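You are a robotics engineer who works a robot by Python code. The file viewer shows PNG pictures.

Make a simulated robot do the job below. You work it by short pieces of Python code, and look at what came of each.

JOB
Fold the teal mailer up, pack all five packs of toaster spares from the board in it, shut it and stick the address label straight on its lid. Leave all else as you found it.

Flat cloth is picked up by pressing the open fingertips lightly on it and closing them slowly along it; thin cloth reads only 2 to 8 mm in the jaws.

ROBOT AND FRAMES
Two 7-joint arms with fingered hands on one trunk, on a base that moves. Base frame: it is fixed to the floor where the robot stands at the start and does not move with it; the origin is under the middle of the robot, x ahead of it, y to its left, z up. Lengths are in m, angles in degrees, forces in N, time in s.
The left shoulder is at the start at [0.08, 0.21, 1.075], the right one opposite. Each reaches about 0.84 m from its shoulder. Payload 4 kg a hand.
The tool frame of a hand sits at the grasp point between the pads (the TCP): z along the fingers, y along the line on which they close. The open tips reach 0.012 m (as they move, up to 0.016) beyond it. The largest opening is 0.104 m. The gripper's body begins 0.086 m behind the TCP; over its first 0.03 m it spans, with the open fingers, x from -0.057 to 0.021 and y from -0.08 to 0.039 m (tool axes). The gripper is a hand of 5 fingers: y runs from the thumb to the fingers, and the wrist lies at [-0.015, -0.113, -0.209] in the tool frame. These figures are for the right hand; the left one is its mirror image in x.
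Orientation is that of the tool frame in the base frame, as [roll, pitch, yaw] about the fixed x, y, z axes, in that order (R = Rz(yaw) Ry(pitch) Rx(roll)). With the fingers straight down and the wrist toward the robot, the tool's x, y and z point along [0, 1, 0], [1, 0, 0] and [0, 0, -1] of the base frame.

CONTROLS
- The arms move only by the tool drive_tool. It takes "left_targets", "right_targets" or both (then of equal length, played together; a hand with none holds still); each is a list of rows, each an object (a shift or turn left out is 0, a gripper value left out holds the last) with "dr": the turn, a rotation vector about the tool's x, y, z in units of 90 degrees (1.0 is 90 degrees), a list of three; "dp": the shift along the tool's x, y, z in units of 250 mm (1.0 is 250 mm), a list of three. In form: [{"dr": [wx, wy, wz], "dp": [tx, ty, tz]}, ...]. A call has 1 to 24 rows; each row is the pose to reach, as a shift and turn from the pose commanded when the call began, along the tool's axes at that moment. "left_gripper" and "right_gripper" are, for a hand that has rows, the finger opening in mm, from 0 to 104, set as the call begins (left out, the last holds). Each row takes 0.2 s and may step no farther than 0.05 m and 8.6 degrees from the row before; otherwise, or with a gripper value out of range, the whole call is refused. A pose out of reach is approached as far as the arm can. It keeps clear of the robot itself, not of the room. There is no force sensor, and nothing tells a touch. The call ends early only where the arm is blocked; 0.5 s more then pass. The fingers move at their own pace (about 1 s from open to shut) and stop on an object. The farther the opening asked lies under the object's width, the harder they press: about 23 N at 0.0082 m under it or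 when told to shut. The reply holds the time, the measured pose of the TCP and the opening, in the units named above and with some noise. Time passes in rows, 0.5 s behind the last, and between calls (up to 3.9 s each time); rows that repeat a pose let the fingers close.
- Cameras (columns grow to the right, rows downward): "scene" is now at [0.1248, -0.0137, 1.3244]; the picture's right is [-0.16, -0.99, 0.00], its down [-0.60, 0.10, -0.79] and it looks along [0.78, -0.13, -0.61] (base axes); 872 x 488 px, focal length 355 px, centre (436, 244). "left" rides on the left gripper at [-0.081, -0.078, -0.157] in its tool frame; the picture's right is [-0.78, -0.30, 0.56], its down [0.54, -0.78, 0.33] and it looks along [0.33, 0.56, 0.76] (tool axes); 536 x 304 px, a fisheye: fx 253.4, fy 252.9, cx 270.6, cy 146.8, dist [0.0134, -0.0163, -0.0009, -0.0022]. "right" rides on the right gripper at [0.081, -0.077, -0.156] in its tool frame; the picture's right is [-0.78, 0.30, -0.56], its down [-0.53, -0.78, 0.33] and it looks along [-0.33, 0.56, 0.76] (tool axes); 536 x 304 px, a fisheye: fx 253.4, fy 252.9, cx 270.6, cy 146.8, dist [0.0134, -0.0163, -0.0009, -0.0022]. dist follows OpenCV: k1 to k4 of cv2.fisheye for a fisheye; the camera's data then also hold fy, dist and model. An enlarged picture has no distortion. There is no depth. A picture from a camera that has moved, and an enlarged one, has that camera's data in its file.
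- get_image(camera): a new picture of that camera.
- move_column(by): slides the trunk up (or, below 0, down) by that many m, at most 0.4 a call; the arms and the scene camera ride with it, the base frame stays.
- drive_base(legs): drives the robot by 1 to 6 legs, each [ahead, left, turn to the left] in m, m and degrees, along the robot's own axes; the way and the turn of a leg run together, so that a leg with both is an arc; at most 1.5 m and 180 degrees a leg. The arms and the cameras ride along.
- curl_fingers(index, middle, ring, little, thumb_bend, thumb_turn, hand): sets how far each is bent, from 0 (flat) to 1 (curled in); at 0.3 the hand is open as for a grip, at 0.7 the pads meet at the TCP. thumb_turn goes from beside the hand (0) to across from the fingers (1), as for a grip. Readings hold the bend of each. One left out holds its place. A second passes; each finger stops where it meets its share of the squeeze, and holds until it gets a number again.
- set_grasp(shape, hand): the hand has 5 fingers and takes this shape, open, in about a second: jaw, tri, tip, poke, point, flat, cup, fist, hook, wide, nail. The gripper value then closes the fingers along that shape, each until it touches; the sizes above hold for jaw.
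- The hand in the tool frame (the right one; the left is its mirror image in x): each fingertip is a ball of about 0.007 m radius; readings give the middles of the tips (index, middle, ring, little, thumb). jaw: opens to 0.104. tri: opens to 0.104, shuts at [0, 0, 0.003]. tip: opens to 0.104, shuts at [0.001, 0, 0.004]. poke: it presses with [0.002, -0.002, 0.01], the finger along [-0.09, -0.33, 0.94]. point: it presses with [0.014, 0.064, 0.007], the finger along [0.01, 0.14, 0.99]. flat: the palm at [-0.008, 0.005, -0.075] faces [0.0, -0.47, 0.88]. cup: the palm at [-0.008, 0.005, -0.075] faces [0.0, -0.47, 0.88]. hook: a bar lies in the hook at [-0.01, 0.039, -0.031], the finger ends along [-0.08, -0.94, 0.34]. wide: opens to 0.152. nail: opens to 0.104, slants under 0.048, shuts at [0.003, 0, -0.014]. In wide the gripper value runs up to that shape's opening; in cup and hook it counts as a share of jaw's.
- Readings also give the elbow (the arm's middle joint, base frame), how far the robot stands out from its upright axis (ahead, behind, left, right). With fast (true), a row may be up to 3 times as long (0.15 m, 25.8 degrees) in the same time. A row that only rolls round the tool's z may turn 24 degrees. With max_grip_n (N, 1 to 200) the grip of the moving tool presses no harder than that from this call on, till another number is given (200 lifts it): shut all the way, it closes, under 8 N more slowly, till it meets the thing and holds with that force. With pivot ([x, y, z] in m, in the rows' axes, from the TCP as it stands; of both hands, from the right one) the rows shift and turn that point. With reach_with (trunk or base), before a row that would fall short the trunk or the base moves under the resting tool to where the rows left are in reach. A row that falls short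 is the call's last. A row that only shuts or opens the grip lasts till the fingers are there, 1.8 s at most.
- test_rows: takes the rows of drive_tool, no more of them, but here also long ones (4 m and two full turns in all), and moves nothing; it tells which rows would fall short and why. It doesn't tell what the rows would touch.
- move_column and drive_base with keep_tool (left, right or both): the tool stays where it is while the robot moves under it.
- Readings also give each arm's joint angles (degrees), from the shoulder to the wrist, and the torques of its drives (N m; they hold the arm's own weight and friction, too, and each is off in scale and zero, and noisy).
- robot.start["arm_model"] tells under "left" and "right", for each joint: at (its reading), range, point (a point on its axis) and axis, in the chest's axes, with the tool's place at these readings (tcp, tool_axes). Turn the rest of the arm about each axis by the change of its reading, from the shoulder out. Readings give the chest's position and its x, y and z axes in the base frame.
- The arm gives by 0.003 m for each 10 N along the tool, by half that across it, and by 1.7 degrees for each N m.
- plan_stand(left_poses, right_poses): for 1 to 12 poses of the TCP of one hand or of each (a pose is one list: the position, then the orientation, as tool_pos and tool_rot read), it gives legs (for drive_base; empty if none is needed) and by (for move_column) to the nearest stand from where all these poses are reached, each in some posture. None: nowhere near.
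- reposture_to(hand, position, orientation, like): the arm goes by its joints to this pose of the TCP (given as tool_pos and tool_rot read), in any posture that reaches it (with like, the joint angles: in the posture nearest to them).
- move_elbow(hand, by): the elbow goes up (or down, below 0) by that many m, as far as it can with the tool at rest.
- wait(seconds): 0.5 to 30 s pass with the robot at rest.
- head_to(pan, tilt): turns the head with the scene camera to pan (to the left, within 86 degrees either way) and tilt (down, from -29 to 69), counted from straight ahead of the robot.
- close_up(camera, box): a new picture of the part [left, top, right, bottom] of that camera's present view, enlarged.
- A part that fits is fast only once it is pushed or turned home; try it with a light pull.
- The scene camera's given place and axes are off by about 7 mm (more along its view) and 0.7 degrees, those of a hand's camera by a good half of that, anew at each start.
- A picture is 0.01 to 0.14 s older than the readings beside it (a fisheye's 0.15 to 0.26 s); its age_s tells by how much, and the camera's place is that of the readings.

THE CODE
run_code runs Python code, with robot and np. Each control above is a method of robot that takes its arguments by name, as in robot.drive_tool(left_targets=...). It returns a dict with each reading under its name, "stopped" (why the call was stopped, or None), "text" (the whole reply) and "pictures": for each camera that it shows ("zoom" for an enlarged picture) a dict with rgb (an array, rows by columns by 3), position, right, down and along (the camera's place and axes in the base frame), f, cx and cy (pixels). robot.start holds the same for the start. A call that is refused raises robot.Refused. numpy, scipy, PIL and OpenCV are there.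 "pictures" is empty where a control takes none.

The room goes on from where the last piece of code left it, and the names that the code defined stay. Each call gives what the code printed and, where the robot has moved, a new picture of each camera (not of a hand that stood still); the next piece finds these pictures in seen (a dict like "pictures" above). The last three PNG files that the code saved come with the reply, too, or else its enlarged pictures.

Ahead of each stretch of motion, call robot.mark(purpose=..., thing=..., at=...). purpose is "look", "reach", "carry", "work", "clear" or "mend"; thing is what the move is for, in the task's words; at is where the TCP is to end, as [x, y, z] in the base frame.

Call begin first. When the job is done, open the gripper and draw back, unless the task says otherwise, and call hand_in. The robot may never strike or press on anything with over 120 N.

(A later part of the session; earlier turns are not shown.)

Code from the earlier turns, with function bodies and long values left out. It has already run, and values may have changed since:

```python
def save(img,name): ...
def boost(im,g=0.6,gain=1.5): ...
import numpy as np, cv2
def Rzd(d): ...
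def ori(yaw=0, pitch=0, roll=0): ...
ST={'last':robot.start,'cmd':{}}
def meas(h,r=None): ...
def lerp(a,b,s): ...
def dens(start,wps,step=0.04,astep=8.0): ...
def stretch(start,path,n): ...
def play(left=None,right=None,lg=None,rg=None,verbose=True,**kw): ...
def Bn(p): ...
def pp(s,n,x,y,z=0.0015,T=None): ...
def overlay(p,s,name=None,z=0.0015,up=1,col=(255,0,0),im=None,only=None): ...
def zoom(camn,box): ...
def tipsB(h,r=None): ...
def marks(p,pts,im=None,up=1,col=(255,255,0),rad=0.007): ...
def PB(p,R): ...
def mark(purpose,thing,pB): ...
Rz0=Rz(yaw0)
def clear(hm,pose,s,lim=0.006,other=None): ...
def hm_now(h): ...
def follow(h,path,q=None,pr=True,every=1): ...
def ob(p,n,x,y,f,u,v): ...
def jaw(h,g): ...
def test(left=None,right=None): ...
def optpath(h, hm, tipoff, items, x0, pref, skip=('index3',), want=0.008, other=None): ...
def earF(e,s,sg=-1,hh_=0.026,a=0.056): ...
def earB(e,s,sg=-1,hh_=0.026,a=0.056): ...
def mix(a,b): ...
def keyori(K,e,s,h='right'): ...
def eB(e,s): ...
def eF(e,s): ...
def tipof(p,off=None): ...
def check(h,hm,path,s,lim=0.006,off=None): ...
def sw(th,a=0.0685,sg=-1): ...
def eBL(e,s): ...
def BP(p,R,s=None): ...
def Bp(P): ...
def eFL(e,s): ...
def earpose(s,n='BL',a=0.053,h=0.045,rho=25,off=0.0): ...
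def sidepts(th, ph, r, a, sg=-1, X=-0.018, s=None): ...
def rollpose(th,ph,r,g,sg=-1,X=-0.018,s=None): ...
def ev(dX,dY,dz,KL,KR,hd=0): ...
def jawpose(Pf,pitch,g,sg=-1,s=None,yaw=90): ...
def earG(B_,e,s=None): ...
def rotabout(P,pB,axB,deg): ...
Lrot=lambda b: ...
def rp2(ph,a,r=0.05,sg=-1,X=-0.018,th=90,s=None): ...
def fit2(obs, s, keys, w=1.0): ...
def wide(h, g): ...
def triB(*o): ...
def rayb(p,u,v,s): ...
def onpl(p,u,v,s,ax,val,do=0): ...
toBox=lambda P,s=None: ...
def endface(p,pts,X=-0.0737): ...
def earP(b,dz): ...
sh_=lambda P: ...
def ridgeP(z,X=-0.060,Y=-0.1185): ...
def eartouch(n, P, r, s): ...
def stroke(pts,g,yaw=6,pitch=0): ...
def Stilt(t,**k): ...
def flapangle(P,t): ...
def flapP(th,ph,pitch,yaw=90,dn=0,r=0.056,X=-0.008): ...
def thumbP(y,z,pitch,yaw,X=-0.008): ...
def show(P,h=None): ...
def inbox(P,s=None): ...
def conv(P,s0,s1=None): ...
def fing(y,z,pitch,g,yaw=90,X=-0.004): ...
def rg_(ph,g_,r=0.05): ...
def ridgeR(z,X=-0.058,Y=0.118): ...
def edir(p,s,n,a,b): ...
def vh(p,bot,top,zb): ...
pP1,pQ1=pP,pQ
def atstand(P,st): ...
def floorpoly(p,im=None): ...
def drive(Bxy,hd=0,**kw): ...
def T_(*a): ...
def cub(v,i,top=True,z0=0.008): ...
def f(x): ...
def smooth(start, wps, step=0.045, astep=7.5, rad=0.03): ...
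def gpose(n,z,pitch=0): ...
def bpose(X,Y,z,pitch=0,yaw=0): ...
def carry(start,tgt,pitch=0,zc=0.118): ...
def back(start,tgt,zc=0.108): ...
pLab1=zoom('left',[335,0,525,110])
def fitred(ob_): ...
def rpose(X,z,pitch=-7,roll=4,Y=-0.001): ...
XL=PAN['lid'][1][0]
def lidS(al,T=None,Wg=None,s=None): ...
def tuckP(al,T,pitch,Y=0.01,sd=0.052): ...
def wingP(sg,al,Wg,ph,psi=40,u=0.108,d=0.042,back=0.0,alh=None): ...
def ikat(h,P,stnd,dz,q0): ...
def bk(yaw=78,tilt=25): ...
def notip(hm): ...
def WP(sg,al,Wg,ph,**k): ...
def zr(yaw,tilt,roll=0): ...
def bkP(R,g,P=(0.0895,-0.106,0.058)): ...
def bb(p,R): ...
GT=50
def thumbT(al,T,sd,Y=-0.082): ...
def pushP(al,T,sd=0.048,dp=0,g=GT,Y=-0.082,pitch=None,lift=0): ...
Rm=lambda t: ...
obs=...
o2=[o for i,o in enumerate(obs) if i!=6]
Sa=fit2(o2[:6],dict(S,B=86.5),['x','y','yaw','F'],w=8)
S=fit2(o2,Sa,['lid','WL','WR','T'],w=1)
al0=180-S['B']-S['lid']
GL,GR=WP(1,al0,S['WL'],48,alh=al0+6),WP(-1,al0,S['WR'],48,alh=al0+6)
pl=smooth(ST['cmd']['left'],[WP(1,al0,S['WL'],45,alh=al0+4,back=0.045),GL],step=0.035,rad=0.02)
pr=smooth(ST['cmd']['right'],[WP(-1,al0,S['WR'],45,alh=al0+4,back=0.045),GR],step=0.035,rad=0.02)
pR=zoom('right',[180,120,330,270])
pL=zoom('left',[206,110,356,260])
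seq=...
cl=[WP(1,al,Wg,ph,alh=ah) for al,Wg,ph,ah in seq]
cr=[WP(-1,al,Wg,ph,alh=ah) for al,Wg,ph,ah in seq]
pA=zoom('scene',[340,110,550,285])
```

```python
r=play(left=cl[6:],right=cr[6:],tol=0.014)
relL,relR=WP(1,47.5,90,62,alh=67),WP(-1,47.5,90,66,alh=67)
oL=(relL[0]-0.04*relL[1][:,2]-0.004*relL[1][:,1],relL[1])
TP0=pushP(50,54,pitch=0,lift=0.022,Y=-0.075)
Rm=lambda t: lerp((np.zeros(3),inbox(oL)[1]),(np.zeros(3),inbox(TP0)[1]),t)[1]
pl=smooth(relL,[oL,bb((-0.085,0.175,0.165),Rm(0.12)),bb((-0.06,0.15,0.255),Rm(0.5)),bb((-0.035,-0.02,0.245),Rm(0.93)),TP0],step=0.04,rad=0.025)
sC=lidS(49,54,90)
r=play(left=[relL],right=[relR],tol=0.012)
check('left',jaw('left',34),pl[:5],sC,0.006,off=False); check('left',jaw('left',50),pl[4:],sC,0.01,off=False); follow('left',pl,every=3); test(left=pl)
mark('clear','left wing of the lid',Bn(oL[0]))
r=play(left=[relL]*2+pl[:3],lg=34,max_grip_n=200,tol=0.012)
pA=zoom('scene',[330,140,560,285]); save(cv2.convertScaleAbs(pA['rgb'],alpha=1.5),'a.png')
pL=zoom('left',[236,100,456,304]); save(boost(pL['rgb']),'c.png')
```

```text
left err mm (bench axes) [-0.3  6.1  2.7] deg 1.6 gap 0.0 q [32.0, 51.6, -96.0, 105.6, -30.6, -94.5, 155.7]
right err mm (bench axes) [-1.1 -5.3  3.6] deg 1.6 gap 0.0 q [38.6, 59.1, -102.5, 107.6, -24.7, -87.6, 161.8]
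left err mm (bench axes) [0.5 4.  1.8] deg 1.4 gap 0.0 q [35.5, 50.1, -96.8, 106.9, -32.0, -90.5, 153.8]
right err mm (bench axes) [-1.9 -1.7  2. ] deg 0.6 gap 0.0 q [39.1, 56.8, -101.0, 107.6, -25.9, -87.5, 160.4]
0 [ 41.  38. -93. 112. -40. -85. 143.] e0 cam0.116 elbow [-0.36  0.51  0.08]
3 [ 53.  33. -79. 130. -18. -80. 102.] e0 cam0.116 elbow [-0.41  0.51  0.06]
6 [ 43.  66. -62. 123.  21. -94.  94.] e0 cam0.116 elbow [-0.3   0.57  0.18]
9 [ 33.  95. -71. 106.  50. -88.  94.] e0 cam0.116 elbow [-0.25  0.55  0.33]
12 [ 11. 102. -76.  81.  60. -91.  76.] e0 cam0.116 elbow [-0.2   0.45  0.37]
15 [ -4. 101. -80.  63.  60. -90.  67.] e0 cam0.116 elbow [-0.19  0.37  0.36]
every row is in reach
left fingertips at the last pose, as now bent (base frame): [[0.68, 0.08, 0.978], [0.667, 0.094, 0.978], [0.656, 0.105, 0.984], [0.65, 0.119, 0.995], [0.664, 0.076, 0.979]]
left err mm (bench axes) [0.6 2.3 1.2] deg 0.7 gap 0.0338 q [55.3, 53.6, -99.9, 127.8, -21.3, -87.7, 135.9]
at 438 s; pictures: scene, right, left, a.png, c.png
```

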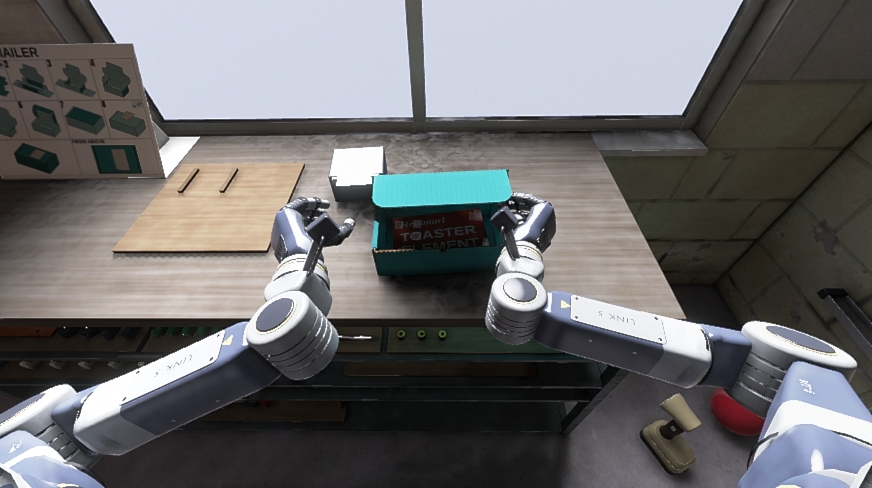

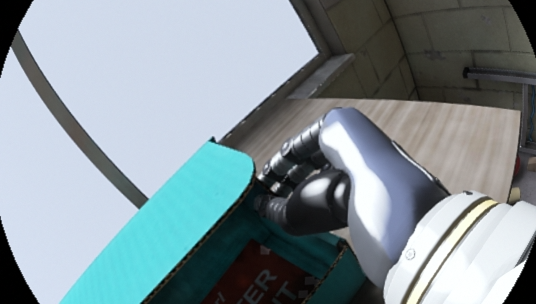

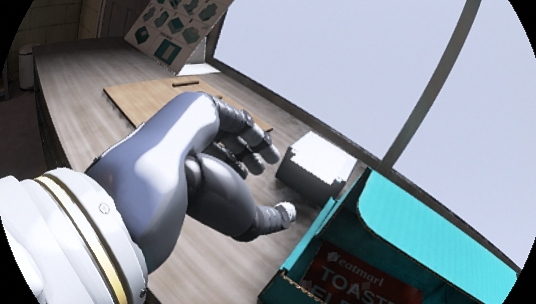

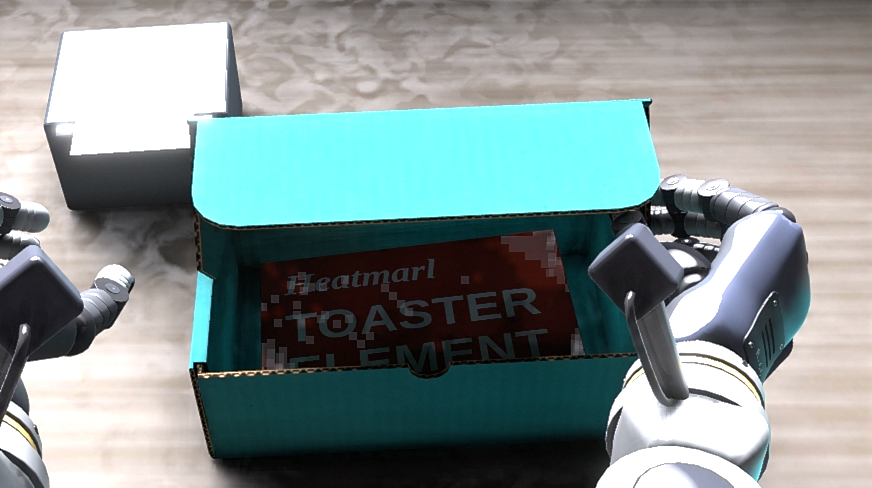

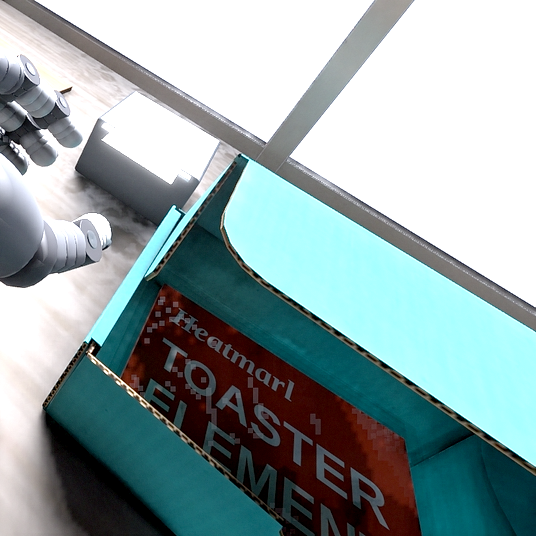

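```python
obs=[ob(pA,'L',-0.0785,0.204,-1,188,371),ob(pA,'L',-0.0785,0.1245,-1,209,456),ob(pA,'F',-0.1555,0.1215,0,197,376),ob(pA,'F',-0.1555,0.0,0,429,364),
ob(pA,'lid',0.308,0.113,-1,190,120),ob(pA,'lid',0.308,-0.113,-1,651,99),ob(pA,'T',0.381,0.09,0,222,228),
ob(pL,'lid',0.308,0.113,0,239,156),ob(pL,'L',-0.0785,0.1245,-1,42,407),ob(pL,'L',-0.0785,0.204,-1,85,342),ob(pL,'L',0.0785,0.204,-1,174,206),ob(pL,'T',0.381,0.09,0,244,268)]
S1=fit2(obs,sC,['x','y','yaw','lid','T'],w=2); al1=180-S1['B']-S1['lid']; print(al1)
S=dict(S1)
TP0=pushP(al1,S['T'],dp=3,lift=0.012,Y=-0.075); print(inbox(TP0))
c_=ST['cmd']['left']; Rm=lambda t: lerp((np.zeros(3),inbox(c_)[1]),(np.zeros(3),inbox(TP0)[1]),t)[1]
pl=smooth(c_,[bb((-0.06,0.15,0.25),Rm(0.45)),bb((-0.035,-0.03,0.24),Rm(0.95)),TP0],step=0.042,rad=0.03)
check('left',jaw('left',50),pl,S,0.01,off=False); test(left=pl)
mark('reach','lid and tuck flap of the mailer',Bn(TP0[0]))
r=play(left=pl,lg=GT,tol=0.01)
pL=zoom('left',[190,90,420,304]); save(marks(pL,tipsB('left'),overlay(pL,S,im=boost(pL['rgb']),only=['T','lid'],z=-0.0015)),'c.png')
pR=zoom('right',[100,40,330,270]); save(marks(pR,tipsB('left'),overlay(pR,S,im=boost(pR['rgb']),only=['T','lid'],z=-0.0015)),'d.png')
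```

```text
{'x': 0.0357, 'y': 0.1625, 'yaw': 2.9687, 'lid': 45.0136, 'T': 52.3206} res mm [-0.3 -1.5 -0.2  1.5 -0.3 -0.  -0.8  1.1 -0.4 -1.  -1.4  0.5  3.2 -0.5 -0.2  0.3 -1.5 -1.1 -0.6 -1.5  0.2  0.3  2.2  1.9] off [ 0.3 -0.5 -0.2  0.1]
48.4863869695058
(array([-0.0313, -0.075 ,  0.2086]), array([[-0.    ,  0.9946, -0.1039],
       [ 1.    ,  0.    ,  0.    ],
       [ 0.    , -0.1039, -0.9946]]))
left 13 [0.008 0.086 0.209] lid:middle3:10
every row is in reach
left fingertips at the last pose, as now bent (base frame): [[0.691, 0.088, 0.96], [0.682, 0.103, 0.96], [0.674, 0.117, 0.964], [0.669, 0.131, 0.976], [0.646, 0.068, 0.966]]
left err mm (bench axes) [ 3.2 -1.  -1.9] deg 1.0 gap 0.0495 q [-6.7, 96.4, -73.6, 58.2, 58.0, -94.5, 62.4]
at 442 s; pictures: scene, left, c.png, d.png
```

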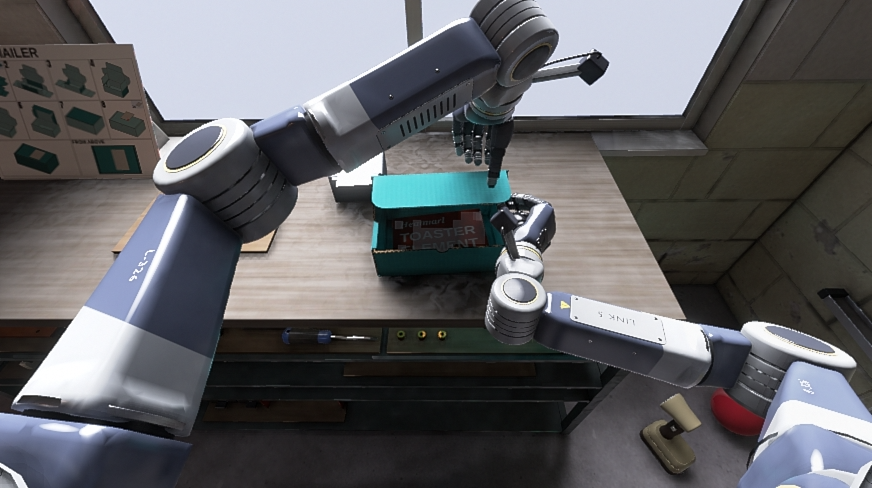

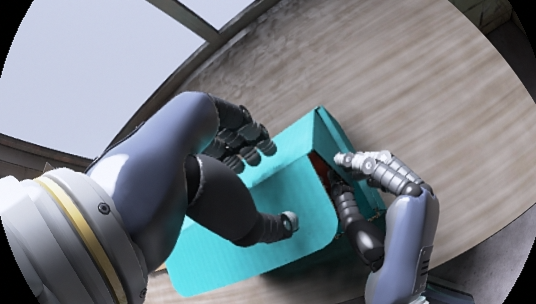

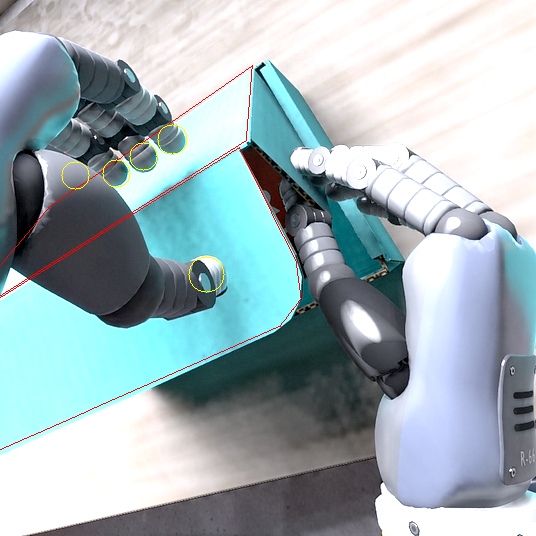

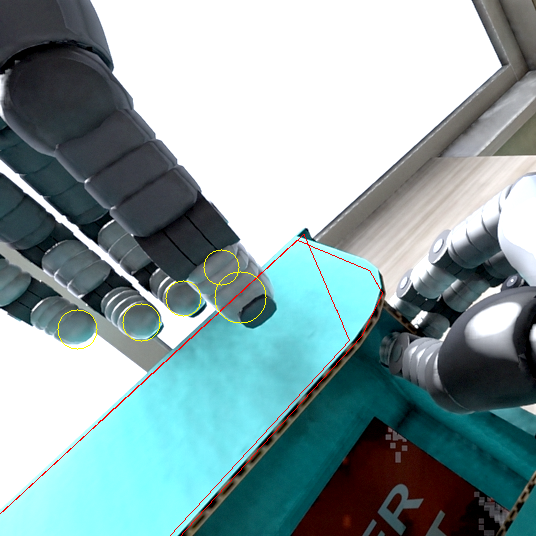

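```python
H0=pushP(48.5,55,dp=1,Y=-0.075); H0=(H0[0]-Rz0@np.array([0.002,0,0]),H0[1])
cR=ST['cmd']['right']; oR=(cR[0]-0.04*cR[1][:,2]-0.004*cR[1][:,1]-[0,0,0.006],cR[1])
pr=smooth(cR,[oR,bb((-0.06,-0.20,0.125),zr(52,26)),bb((0.035,-0.19,0.09),zr(95,35)),bkP(zr(105,35),104,(0.100,-0.108,0.06))],step=0.04,rad=0.02)
sC=lidS(48.5,56,90)
for i,P in enumerate([cR]+pr): 
    c=clear(jaw('right',34 if i<5 else 104),P,sC,0.012,other=(jaw('left',50),H0))
    if c: print(i,c)
test(right=pr)
```

```text
0 WR:index3:12
1 WR:thumb3:8
13 B:index3:9 BR:index3:9
14 B:index3:10 R:thumb3:11
every row is in reach
right fingertips at the last pose, as now bent (base frame): [[0.759, 0.08, 0.819], [0.764, 0.072, 0.806], [0.771, 0.061, 0.796], [0.785, 0.05, 0.79], [0.751, 0.067, 0.816]]
at 442 s; pictures: scene
```

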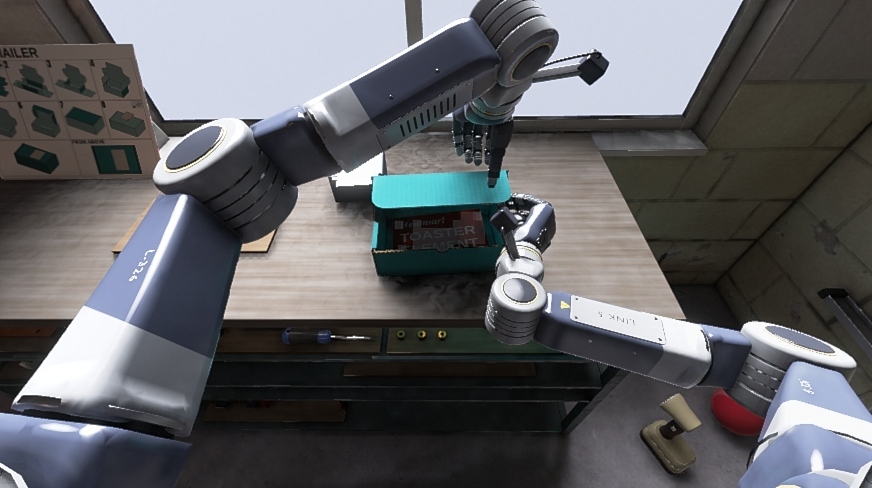

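```python
r=play(left=[H0],tol=0.01)
mark('clear','right wing of the lid',Bn(oR[0]))
r=play(right=[cR]*2+pr[:4],rg=34,max_grip_n=200,tol=0.012)
pA=zoom('scene',[330,140,560,285]); save(overlay(pA,sC,im=cv2.convertScaleAbs(pA['rgb'],alpha=1.5),only=['T','F']),'a.png')
pR=zoom('right',[60,60,300,300]); save(boost(pR['rgb']),'d.png')
```

```text
left err mm (bench axes) [ 3.3 -0.7 -2.8] deg 0.7 gap 0.05 q [-5.7, 95.9, -75.5, 59.8, 59.2, -93.0, 63.4]
right err mm (bench axes) [-1.2  0.3  0.4] deg 0.1 gap 0.0307 q [73.9, 64.5, -105.9, 119.5, -6.4, -46.8, 145.8]
at 446 s; pictures: scene, right, left, a.png, d.png
```

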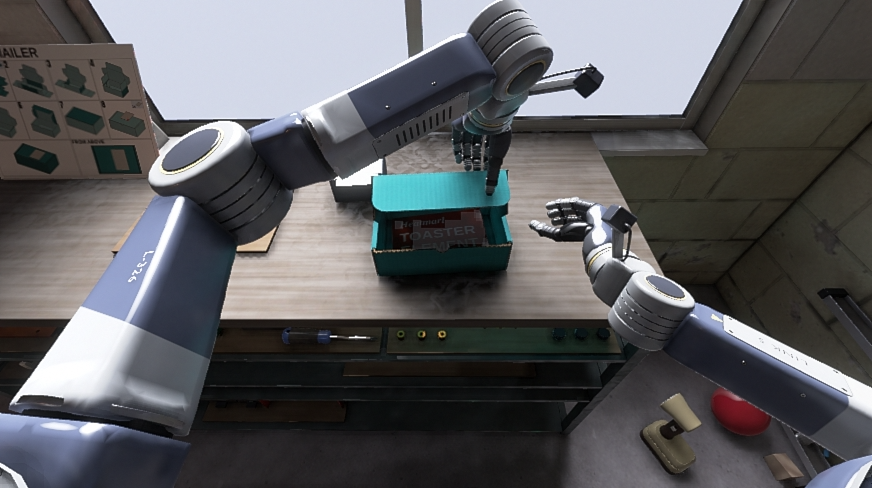

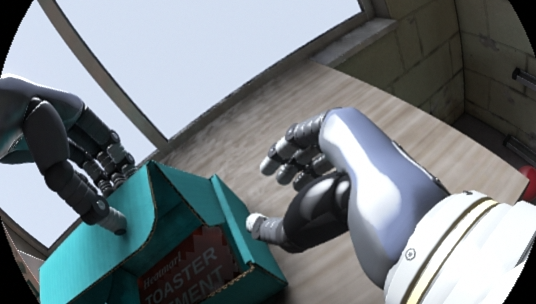

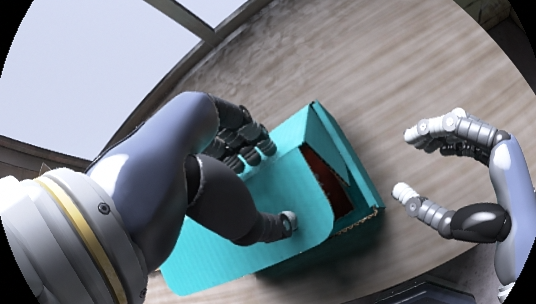

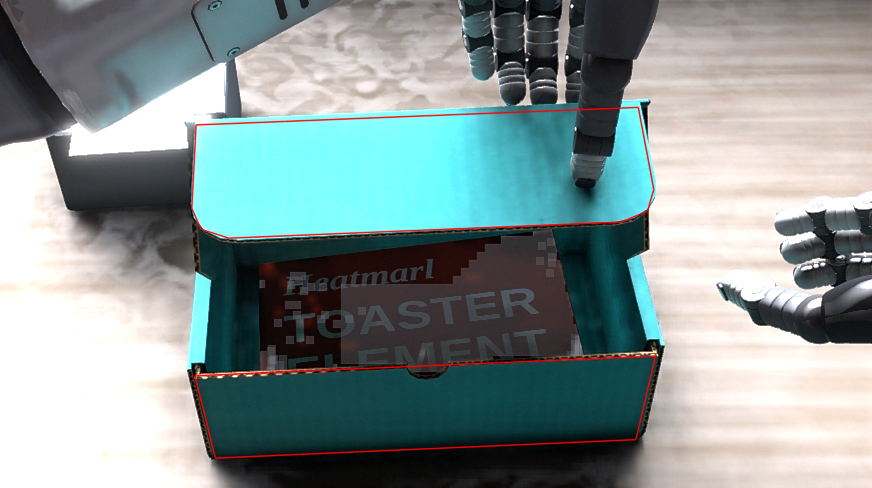

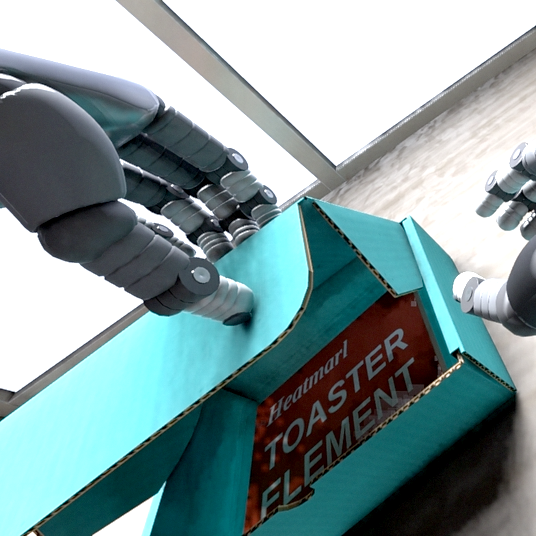

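```python
BK=bkP(zr(105,35),104,(0.0915,-0.107,0.058))
mark('reach','back wall of the mailer, to hold it',Bn(BK[0]))
r=play(right=pr[4:],rg=104,tol=0.012)
print([np.round(toBox(t),4) for t in tipsB('right')])
pR=zoom('right',[130,40,370,280]); save(marks(pR,tipsB('right'),overlay(pR,lidS(50,59,90),im=boost(pR['rgb']),only=['B','R','R1','T'],z=-0.0015)),'d.png')
pL=zoom('left',[260,60,420,240]); save(marks(pL,tipsB('right'),overlay(pL,lidS(50,59,90),im=boost(pL['rgb']),only=['B','R','R1','T'],z=-0.0015)),'c.png')
```

```text
right err mm (bench axes) [-1.2  0.5 -0.8] deg 0.4 gap 0.1012 q [32.4, 86.1, -123.8, 42.4, 8.0, 52.3, 144.9]
[array([ 0.0981, -0.1081,  0.0609]), array([ 0.1012, -0.1162,  0.0457]), array([ 0.1036, -0.1283,  0.0345]), array([ 0.1087, -0.153 ,  0.0322]), array([-0.0136, -0.1427,  0.0554])]
at 449 s; pictures: scene, right, d.png, c.png
```

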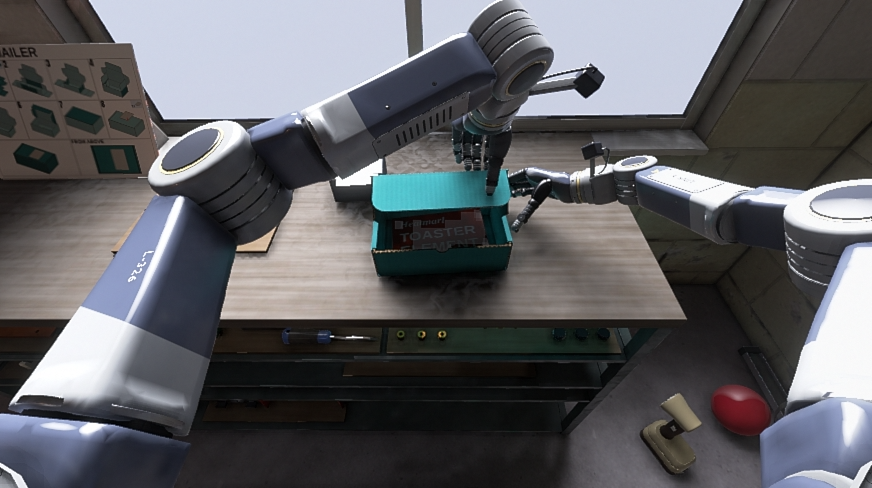

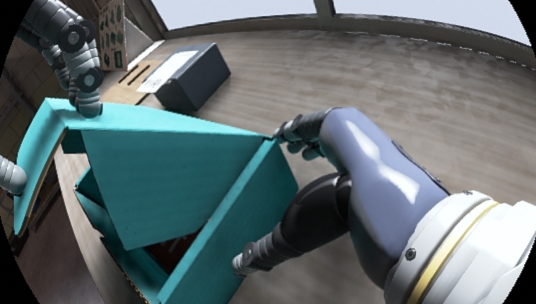

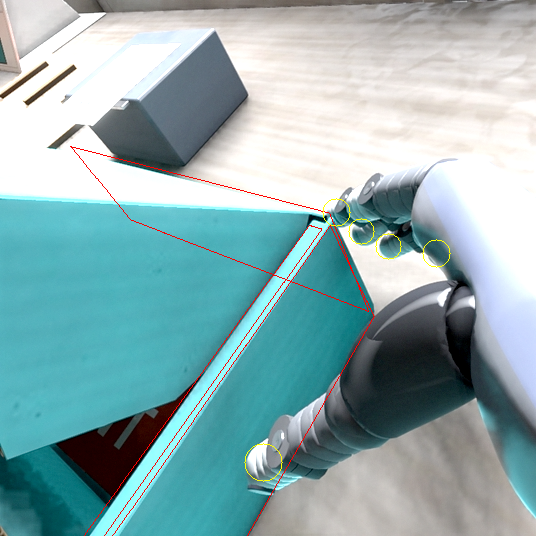

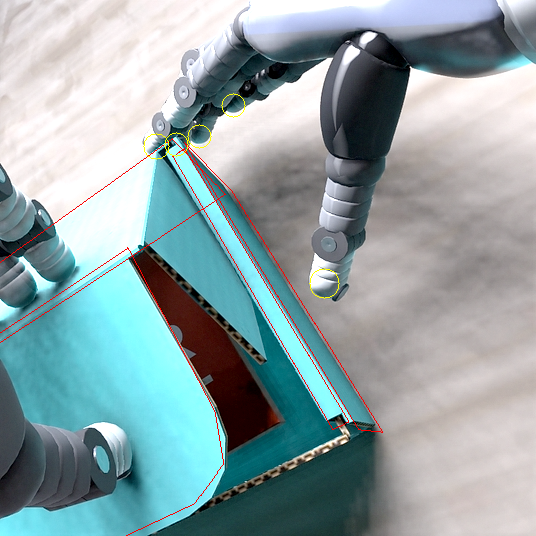

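```python
BK=bkP(zr(105,35),104,(0.0905,-0.104,0.057))
r=play(right=[BK],tol=0.01)
def PP(al,T,**k):
    P=pushP(al,T,Y=-0.078,**k); return (P[0]-Rz0@np.array([0.002,0,-0.002]),P[1])
p1=[PP(48.5,67,dp=2),PP(47,76,dp=2),PP(45.5,85,dp=1),PP(44,93,dp=1),PP(41.5,100,dp=0),PP(38,104,dp=0),PP(34,105,dp=0)]
for P in p1: print(np.round(inbox(P)[0],3),np.round(np.degrees(np.arcsin(inbox(P)[1][0,2])),1))
check('left',jaw('left',50),p1[-1:],lidS(34,105,90),0.004,off=False)
mark('work','tuck flap of the mailer, tucked inside the front wall',Bn(p1[-1][0]))
r=play(left=dens(ST['cmd']['left'],p1),tol=0.012)
s_=lidS(34,105,90)
pR=zoom('right',[0,60,300,304]); save(overlay(pR,s_,im=boost(pR['rgb']),only=['F','T','WR'],z=0),'d.png')
pL=zoom('left',[240,70,440,290]); save(overlay(pL,s_,im=boost(pL['rgb']),only=['F','T'],z=-0.0015),'c.png')
```

```text
right err mm (bench axes) [-0.6 -0.9  0.6] deg 0.3 gap 0.1012 q [34.0, 86.6, -123.7, 46.3, 7.9, 50.0, 144.3]
[-0.034 -0.078  0.191] 3.2
[-0.035 -0.078  0.184] 10.2
[-0.035 -0.078  0.176] 15.0
[-0.034 -0.078  0.168] 19.0
[-0.034 -0.078  0.159] 21.4
[-0.036 -0.078  0.15 ] 24.8
[-0.039 -0.078  0.141] 28.7
left 0 [0.    0.083 0.141] lid:middle3:0 T:thumb3:2
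left err mm (bench axes) [ 2.  -0.8 -0.6] deg 0.8 gap 0.052 q [-1.9, 87.8, -95.3, 87.7, 22.7, -89.9, 95.3]
at 452 s; pictures: scene, right, left, d.png, c.png
```

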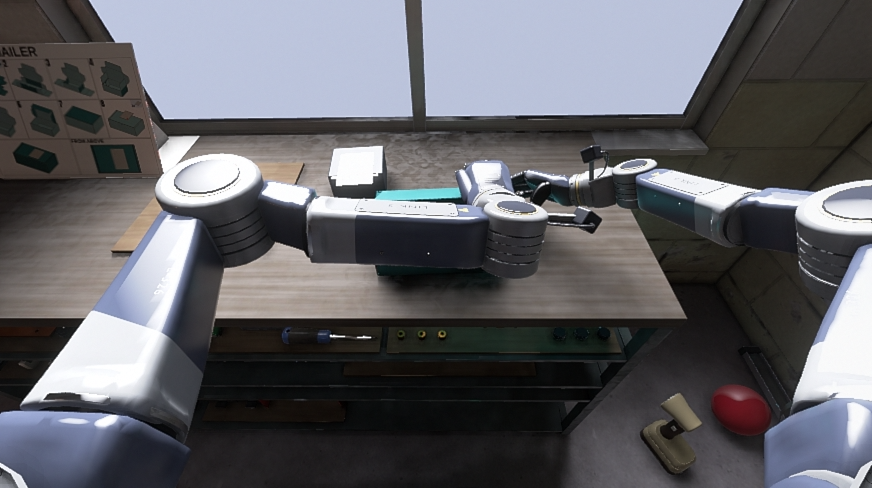

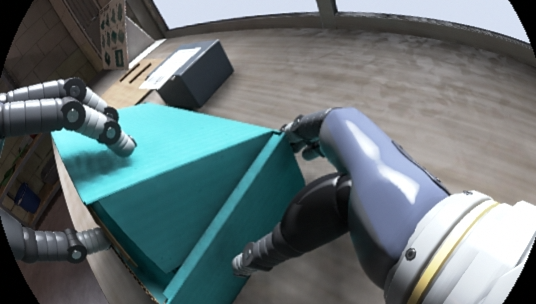

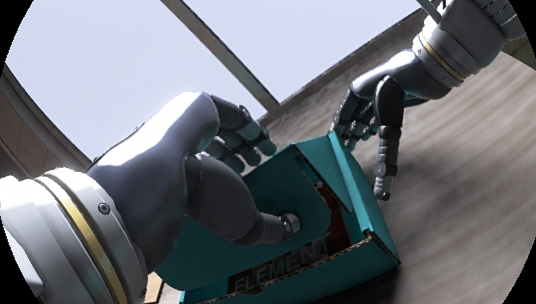

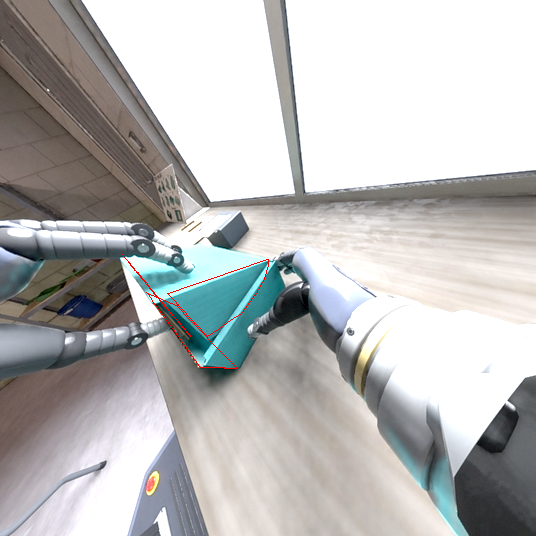

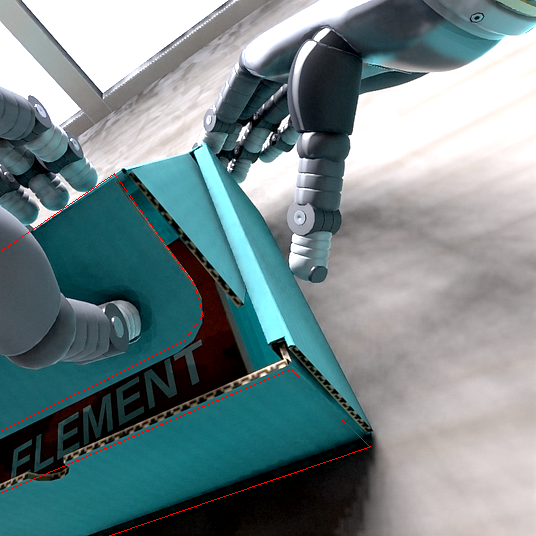

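```python
S['x']+=0.003
p2=[PP(30,104,sd=0.047),PP(26,102,sd=0.044),PP(22,98,sd=0.040)]
for P in p2: print(np.round(inbox(P)[0],3),np.round(np.degrees(np.arcsin(inbox(P)[1][0,2])),1))
r=play(left=p2,tol=0.012)
print([np.round(toBox(t),4) for t in tipsB('left')])
s_=lidS(22,98,90)
pL=zoom('left',[150,90,440,304]); save(boost(pL['rgb']),'c.png')
pR=zoom('right',[40,120,220,304]); save(boost(pR['rgb']),'d.png')
```

```text
[-0.043 -0.078  0.133] 31.0
[-0.045 -0.078  0.126] 30.1
[-0.048 -0.078  0.119] 28.1
left err mm (bench axes) [-0.   0.9 -0.5] deg 0.5 gap 0.0531 q [-2.0, 85.9, -97.4, 88.2, 21.1, -89.7, 97.8]
[array([-0.017 , -0.0829,  0.1299]), array([-0.0167, -0.0658,  0.1304]), array([-0.0211, -0.0503,  0.1336]), array([-0.0241, -0.0349,  0.1448]), array([-0.0771, -0.0769,  0.0998])]
at 453 s; pictures: scene, left, c.png, d.png
```

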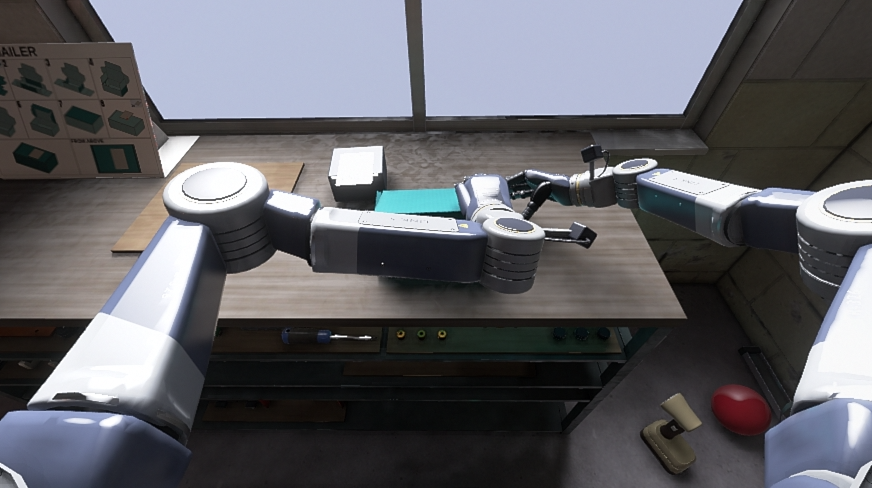

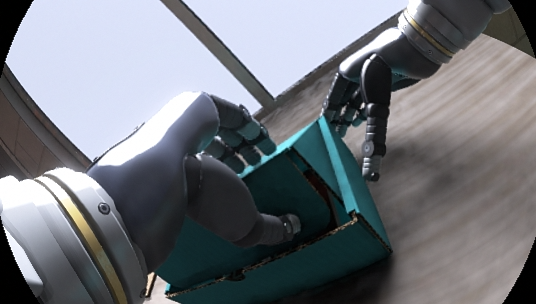

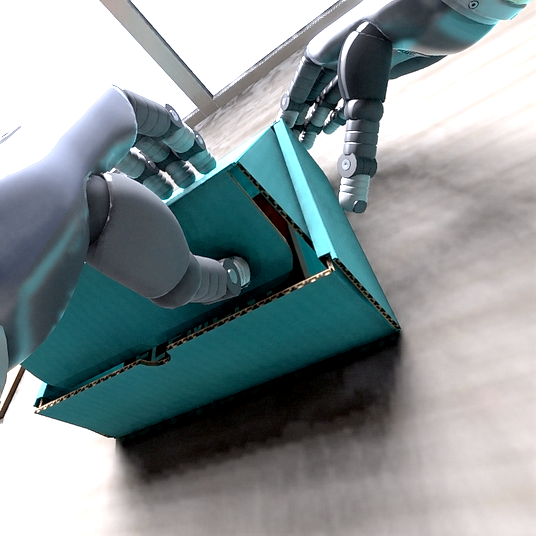

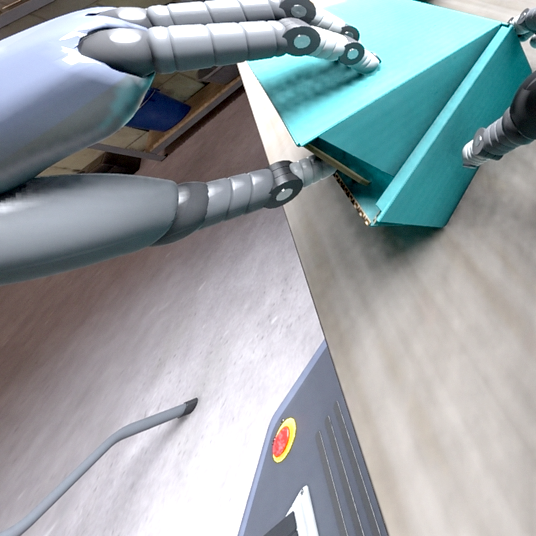

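```python
def fingP(al,u,pitch,g=GT,Y=-0.078):
    Pf=pp(lidS(al),'lid',XL+u,Y,-0.0088); R=Rzd(S['yaw'])@ori(0,pitch); return PB(Pf-R@np.array([0,0.007+0.052*g/104,0.004]),R)
p3=[fingP(20.5,0.112,21),fingP(18,0.113,15),fingP(13,0.115,11),fingP(7,0.117,8),fingP(2,0.119,6),fingP(-1,0.12,5)]
for P,al in zip(p3,(20.5,18,13,7,2,-1)): print(np.round(inbox(P)[0],3),clear(jaw('left',GT),P,lidS(al,91,90),0.006,other=(hm_now('right'),meas('right'))))
mark('work','lid of the mailer, pressed shut',Bn(p3[-1][0]))
r=play(left=p3,tol=0.01)
print([np.round(toBox(t),4) for t in tipsB('left')])
pL=zoom('left',[150,90,440,304]); save(boost(pL['rgb']),'c.png')
pR=zoom('right',[100,100,310,304]); save(boost(pR['rgb']),'d.png')
```

```text
[-0.051 -0.078  0.12 ] lid:middle3:-0 T:thumb3:4
[-0.054 -0.078  0.119] lid:middle3:-0
[-0.06  -0.078  0.112] lid:middle3:-0
[-0.065 -0.078  0.102] lid:middle3:-0
[-0.068 -0.078  0.094] lid:middle3:-0
[-0.07  -0.078  0.088] lid:middle3:-0
left err mm (bench axes) [ 2.9  0.6 -0.8] deg 0.6 gap 0.0508 q [-1.4, 83.7, -87.5, 80.5, 41.3, -87.3, 84.2]
[array([-0.034 , -0.0833,  0.0855]), array([-0.0349, -0.0662,  0.0861]), array([-0.0338, -0.0507,  0.0901]), array([-0.033 , -0.0353,  0.1024]), array([-0.0995, -0.078 ,  0.0814])]
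at 455 s; pictures: scene, left, c.png, d.png
```

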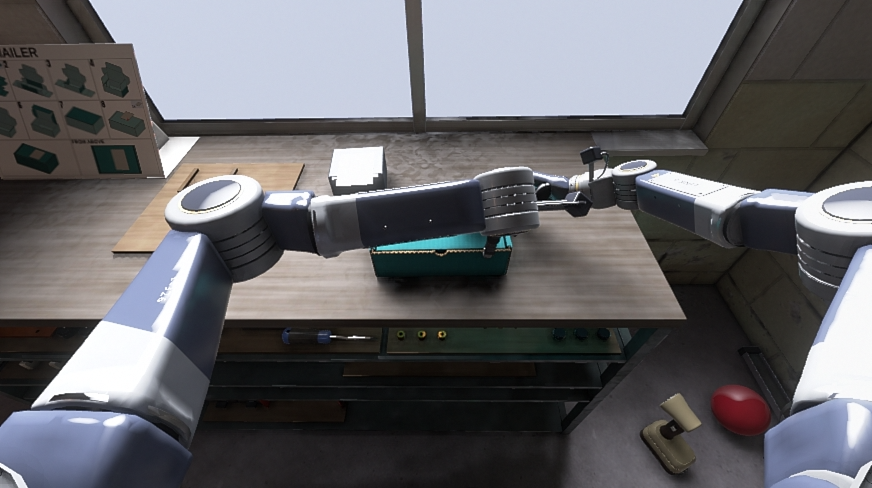

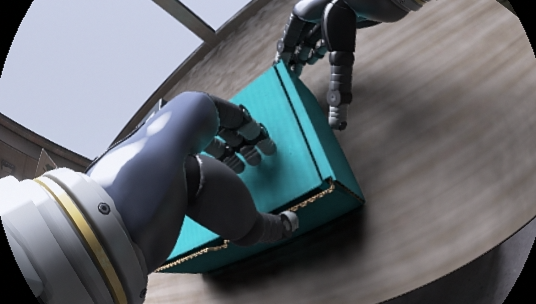

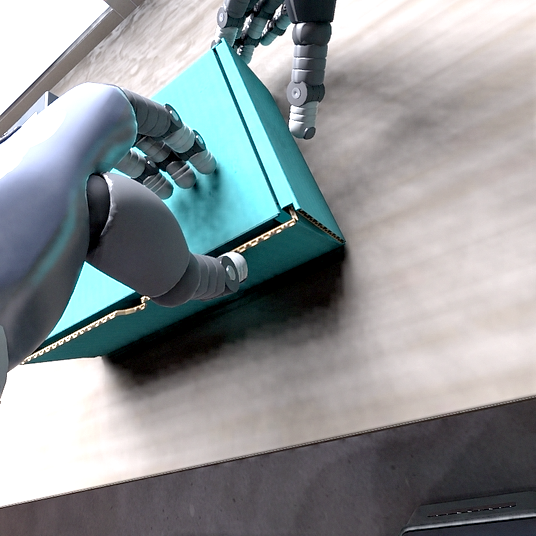

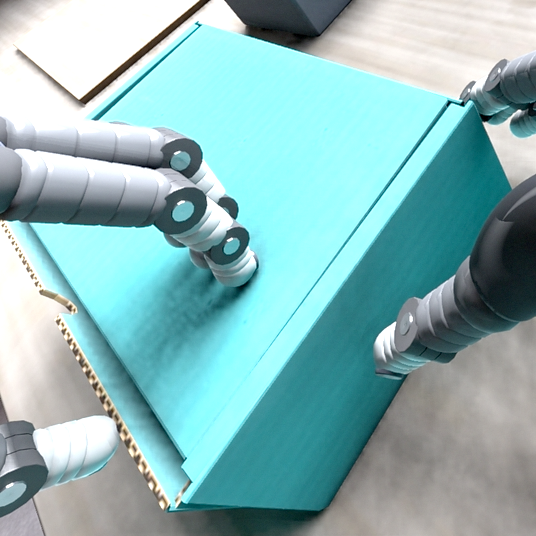

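```python
U=bpose(-0.075,0.04,0.15,15)
pu=[fingP(2,0.119,6)]+smooth(fingP(2,0.119,6),[bpose(-0.072,-0.07,0.125,7),U],step=0.04)
mark('clear','lid of the mailer',Bn(U[0]))
r=play(left=pu,tol=0.01)
pR=zoom('right',[90,100,310,304]); save(boost(pR['rgb']),'d.png')
pL=zoom('left',[230,70,490,304]); save(boost(pL['rgb']),'c.png')
pA=zoom('scene',[320,140,560,285]); save(pA['rgb'],'a.png')
```

```text
left err mm (bench axes) [ 0.5 -0.9 -0.5] deg 0.7 gap 0.0502 q [21.3, 90.1, -86.2, 105.9, 39.4, -90.2, 85.0]
at 457 s; pictures: scene, left, d.png, c.png, a.png
```

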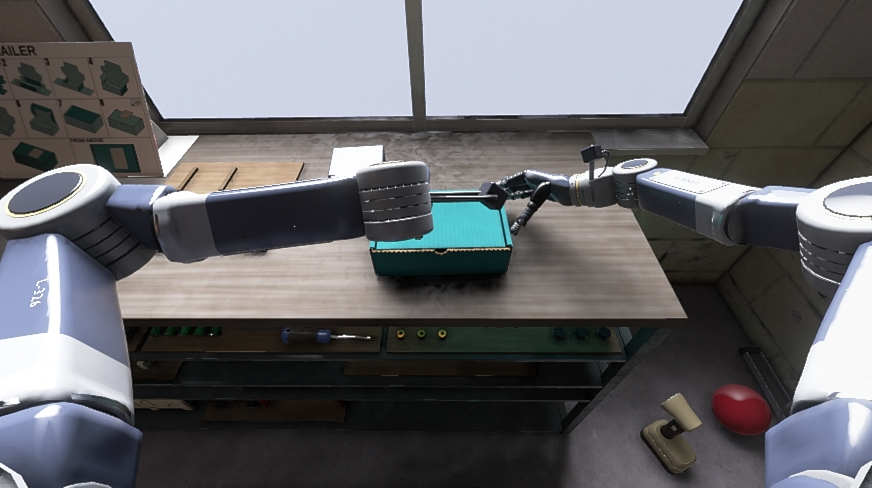

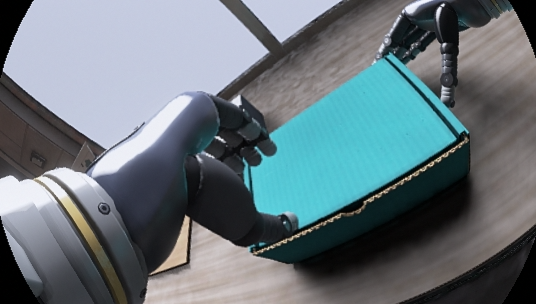

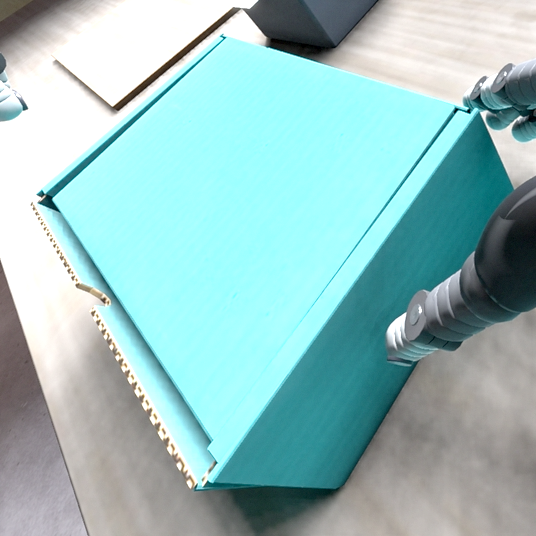

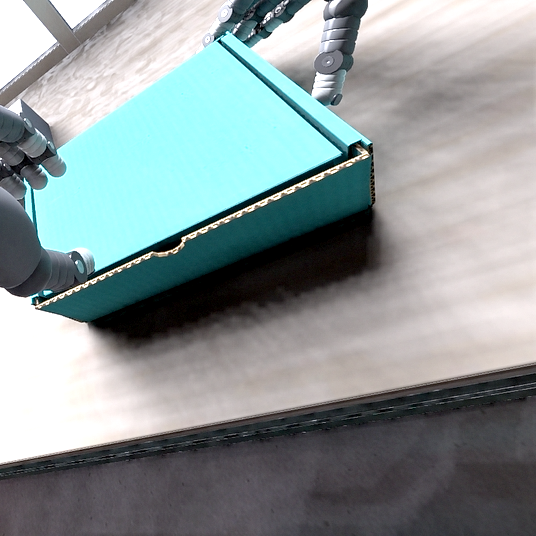

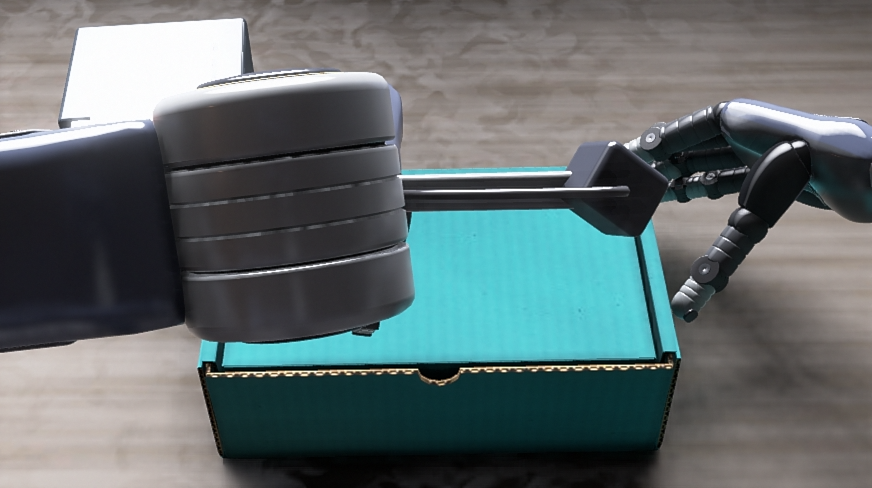

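```python
obs=[ob(pA,'L',-0.0785,0.204,-1,198,369),ob(pA,'L',-0.0785,0.1245,-1,221,456),ob(pA,'F',-0.1555,0.1215,0,207,375),ob(pA,'R',-0.0785,-0.204,-1,681,359),ob(pA,'R',-0.0785,-0.1245,-1,659,448),ob(pA,'F',-0.1555,-0.1215,0,673,367),
ob(pA,'lid',0.308,0.113,-1,222,365),ob(pA,'lid',0.308,-0.113,-1,657,359),
ob(pL,'R',-0.0785,-0.204,-1,373,145),ob(pL,'R',-0.0785,-0.1245,-1,375,205),ob(pL,'F',-0.1555,-0.1215,0,367,154),ob(pL,'F',-0.1555,0.1215,0,37,307),ob(pL,'lid',0.308,-0.113,-1,343,153),ob(pL,'lid',0.158,-0.113,-1,220,41),
ob(pR,'F',-0.1555,-0.1215,0,193,487),ob(pR,'F',-0.1555,0.1215,0,33,204),ob(pR,'R',-0.0785,-0.1245,-1,341,488),ob(pR,'R',-0.0785,-0.204,-1,210,483),ob(pR,'R',0.0785,-0.204,-1,477,110),ob(pR,'lid',0.158,0.113,-1,226,38),ob(pR,'lid',0.158,-0.113,-1,456,108),ob(pR,'lid',0.308,0.113,-1,53,197)]
S1=fit2(obs,lidS(-1,90,90),['x','y','yaw','F','B','lid'],w=2); print(180-S1['B']-S1['lid']); S=S1
save(overlay(pR,S,im=boost(pR['rgb']),only=['F','lid','R'],z=-0.0015),'d.png')
LB=[triB((pQ1,216,344),(pLab1,316,427)),triB((pQ1,452,326),(pLab1,479,263)),triB((pQ1,528,131),(pLab1,178,293)),triB((pQ1,313,145),(pLab1,94,393))]
for b in LB: print(b)
LBc=np.array([b[0] for b in LB]); print(np.round(np.linalg.norm(LBc-np.roll(LBc,-1,0),axis=1),4))
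print('printer',triB((pQ1,188,289),(pLab1,190,451)),triB((pQ1,541,262),(pLab1,388,241)),triB((pQ1,283,112),(pLab1,50,412)))
print('lip',triB((pQ1,203,300),(pLab1,229,437)),triB((pQ1,507,277),(pLab1,407,249)))
```

```text
{'x': 0.0322, 'y': 0.1622, 'yaw': 0.9712, 'F': 86.4423, 'B': 92.5748, 'lid': 89.4537} res mm [ 0.1 -1.7 -0.6  0.4 -0.3  0.4 -0.1 -0.6  0.9  1.  -0.1  0.6  1.4  0.1 -1.6 -0.4 -0.2 -1.4  1.1  0.2  1.9  0.7  0.6 -0.1 -0.6  0.8 -2.6 -0.5  1.5  0.3  1.2
 -1.1  0.   0.4 -0.  -0.3  0.6  0.9 -0.3 -1.1 -2.3  0.4 -0.8  0.4] off [ 0.5  0.5 -0.7  0.9  0.3  0.3]
-2.0285288356206763
(array([0.1332, 0.3793, 0.0761]), [0.6, 0.6])
(array([0.1405, 0.3039, 0.0764]), [1.0, 1.0])
(array([0.2533, 0.3149, 0.0773]), [1.2, 1.2])
(array([0.2472, 0.391 , 0.0767]), [0.8, 0.8])
[0.0758 0.1133 0.0764 0.1146]
printer (array([0.1667, 0.4042, 0.0732]), [0.3, 0.3]) (array([0.1765, 0.2867, 0.0747]), [0.6, 0.6]) (array([0.2713, 0.4123, 0.0748]), [0.4, 0.4])
lip (array([0.1566, 0.3935, 0.0761]), [0.3, 0.3]) (array([0.1661, 0.2942, 0.0764]), [0.6, 0.6])
at 457 s; pictures: d.png
```

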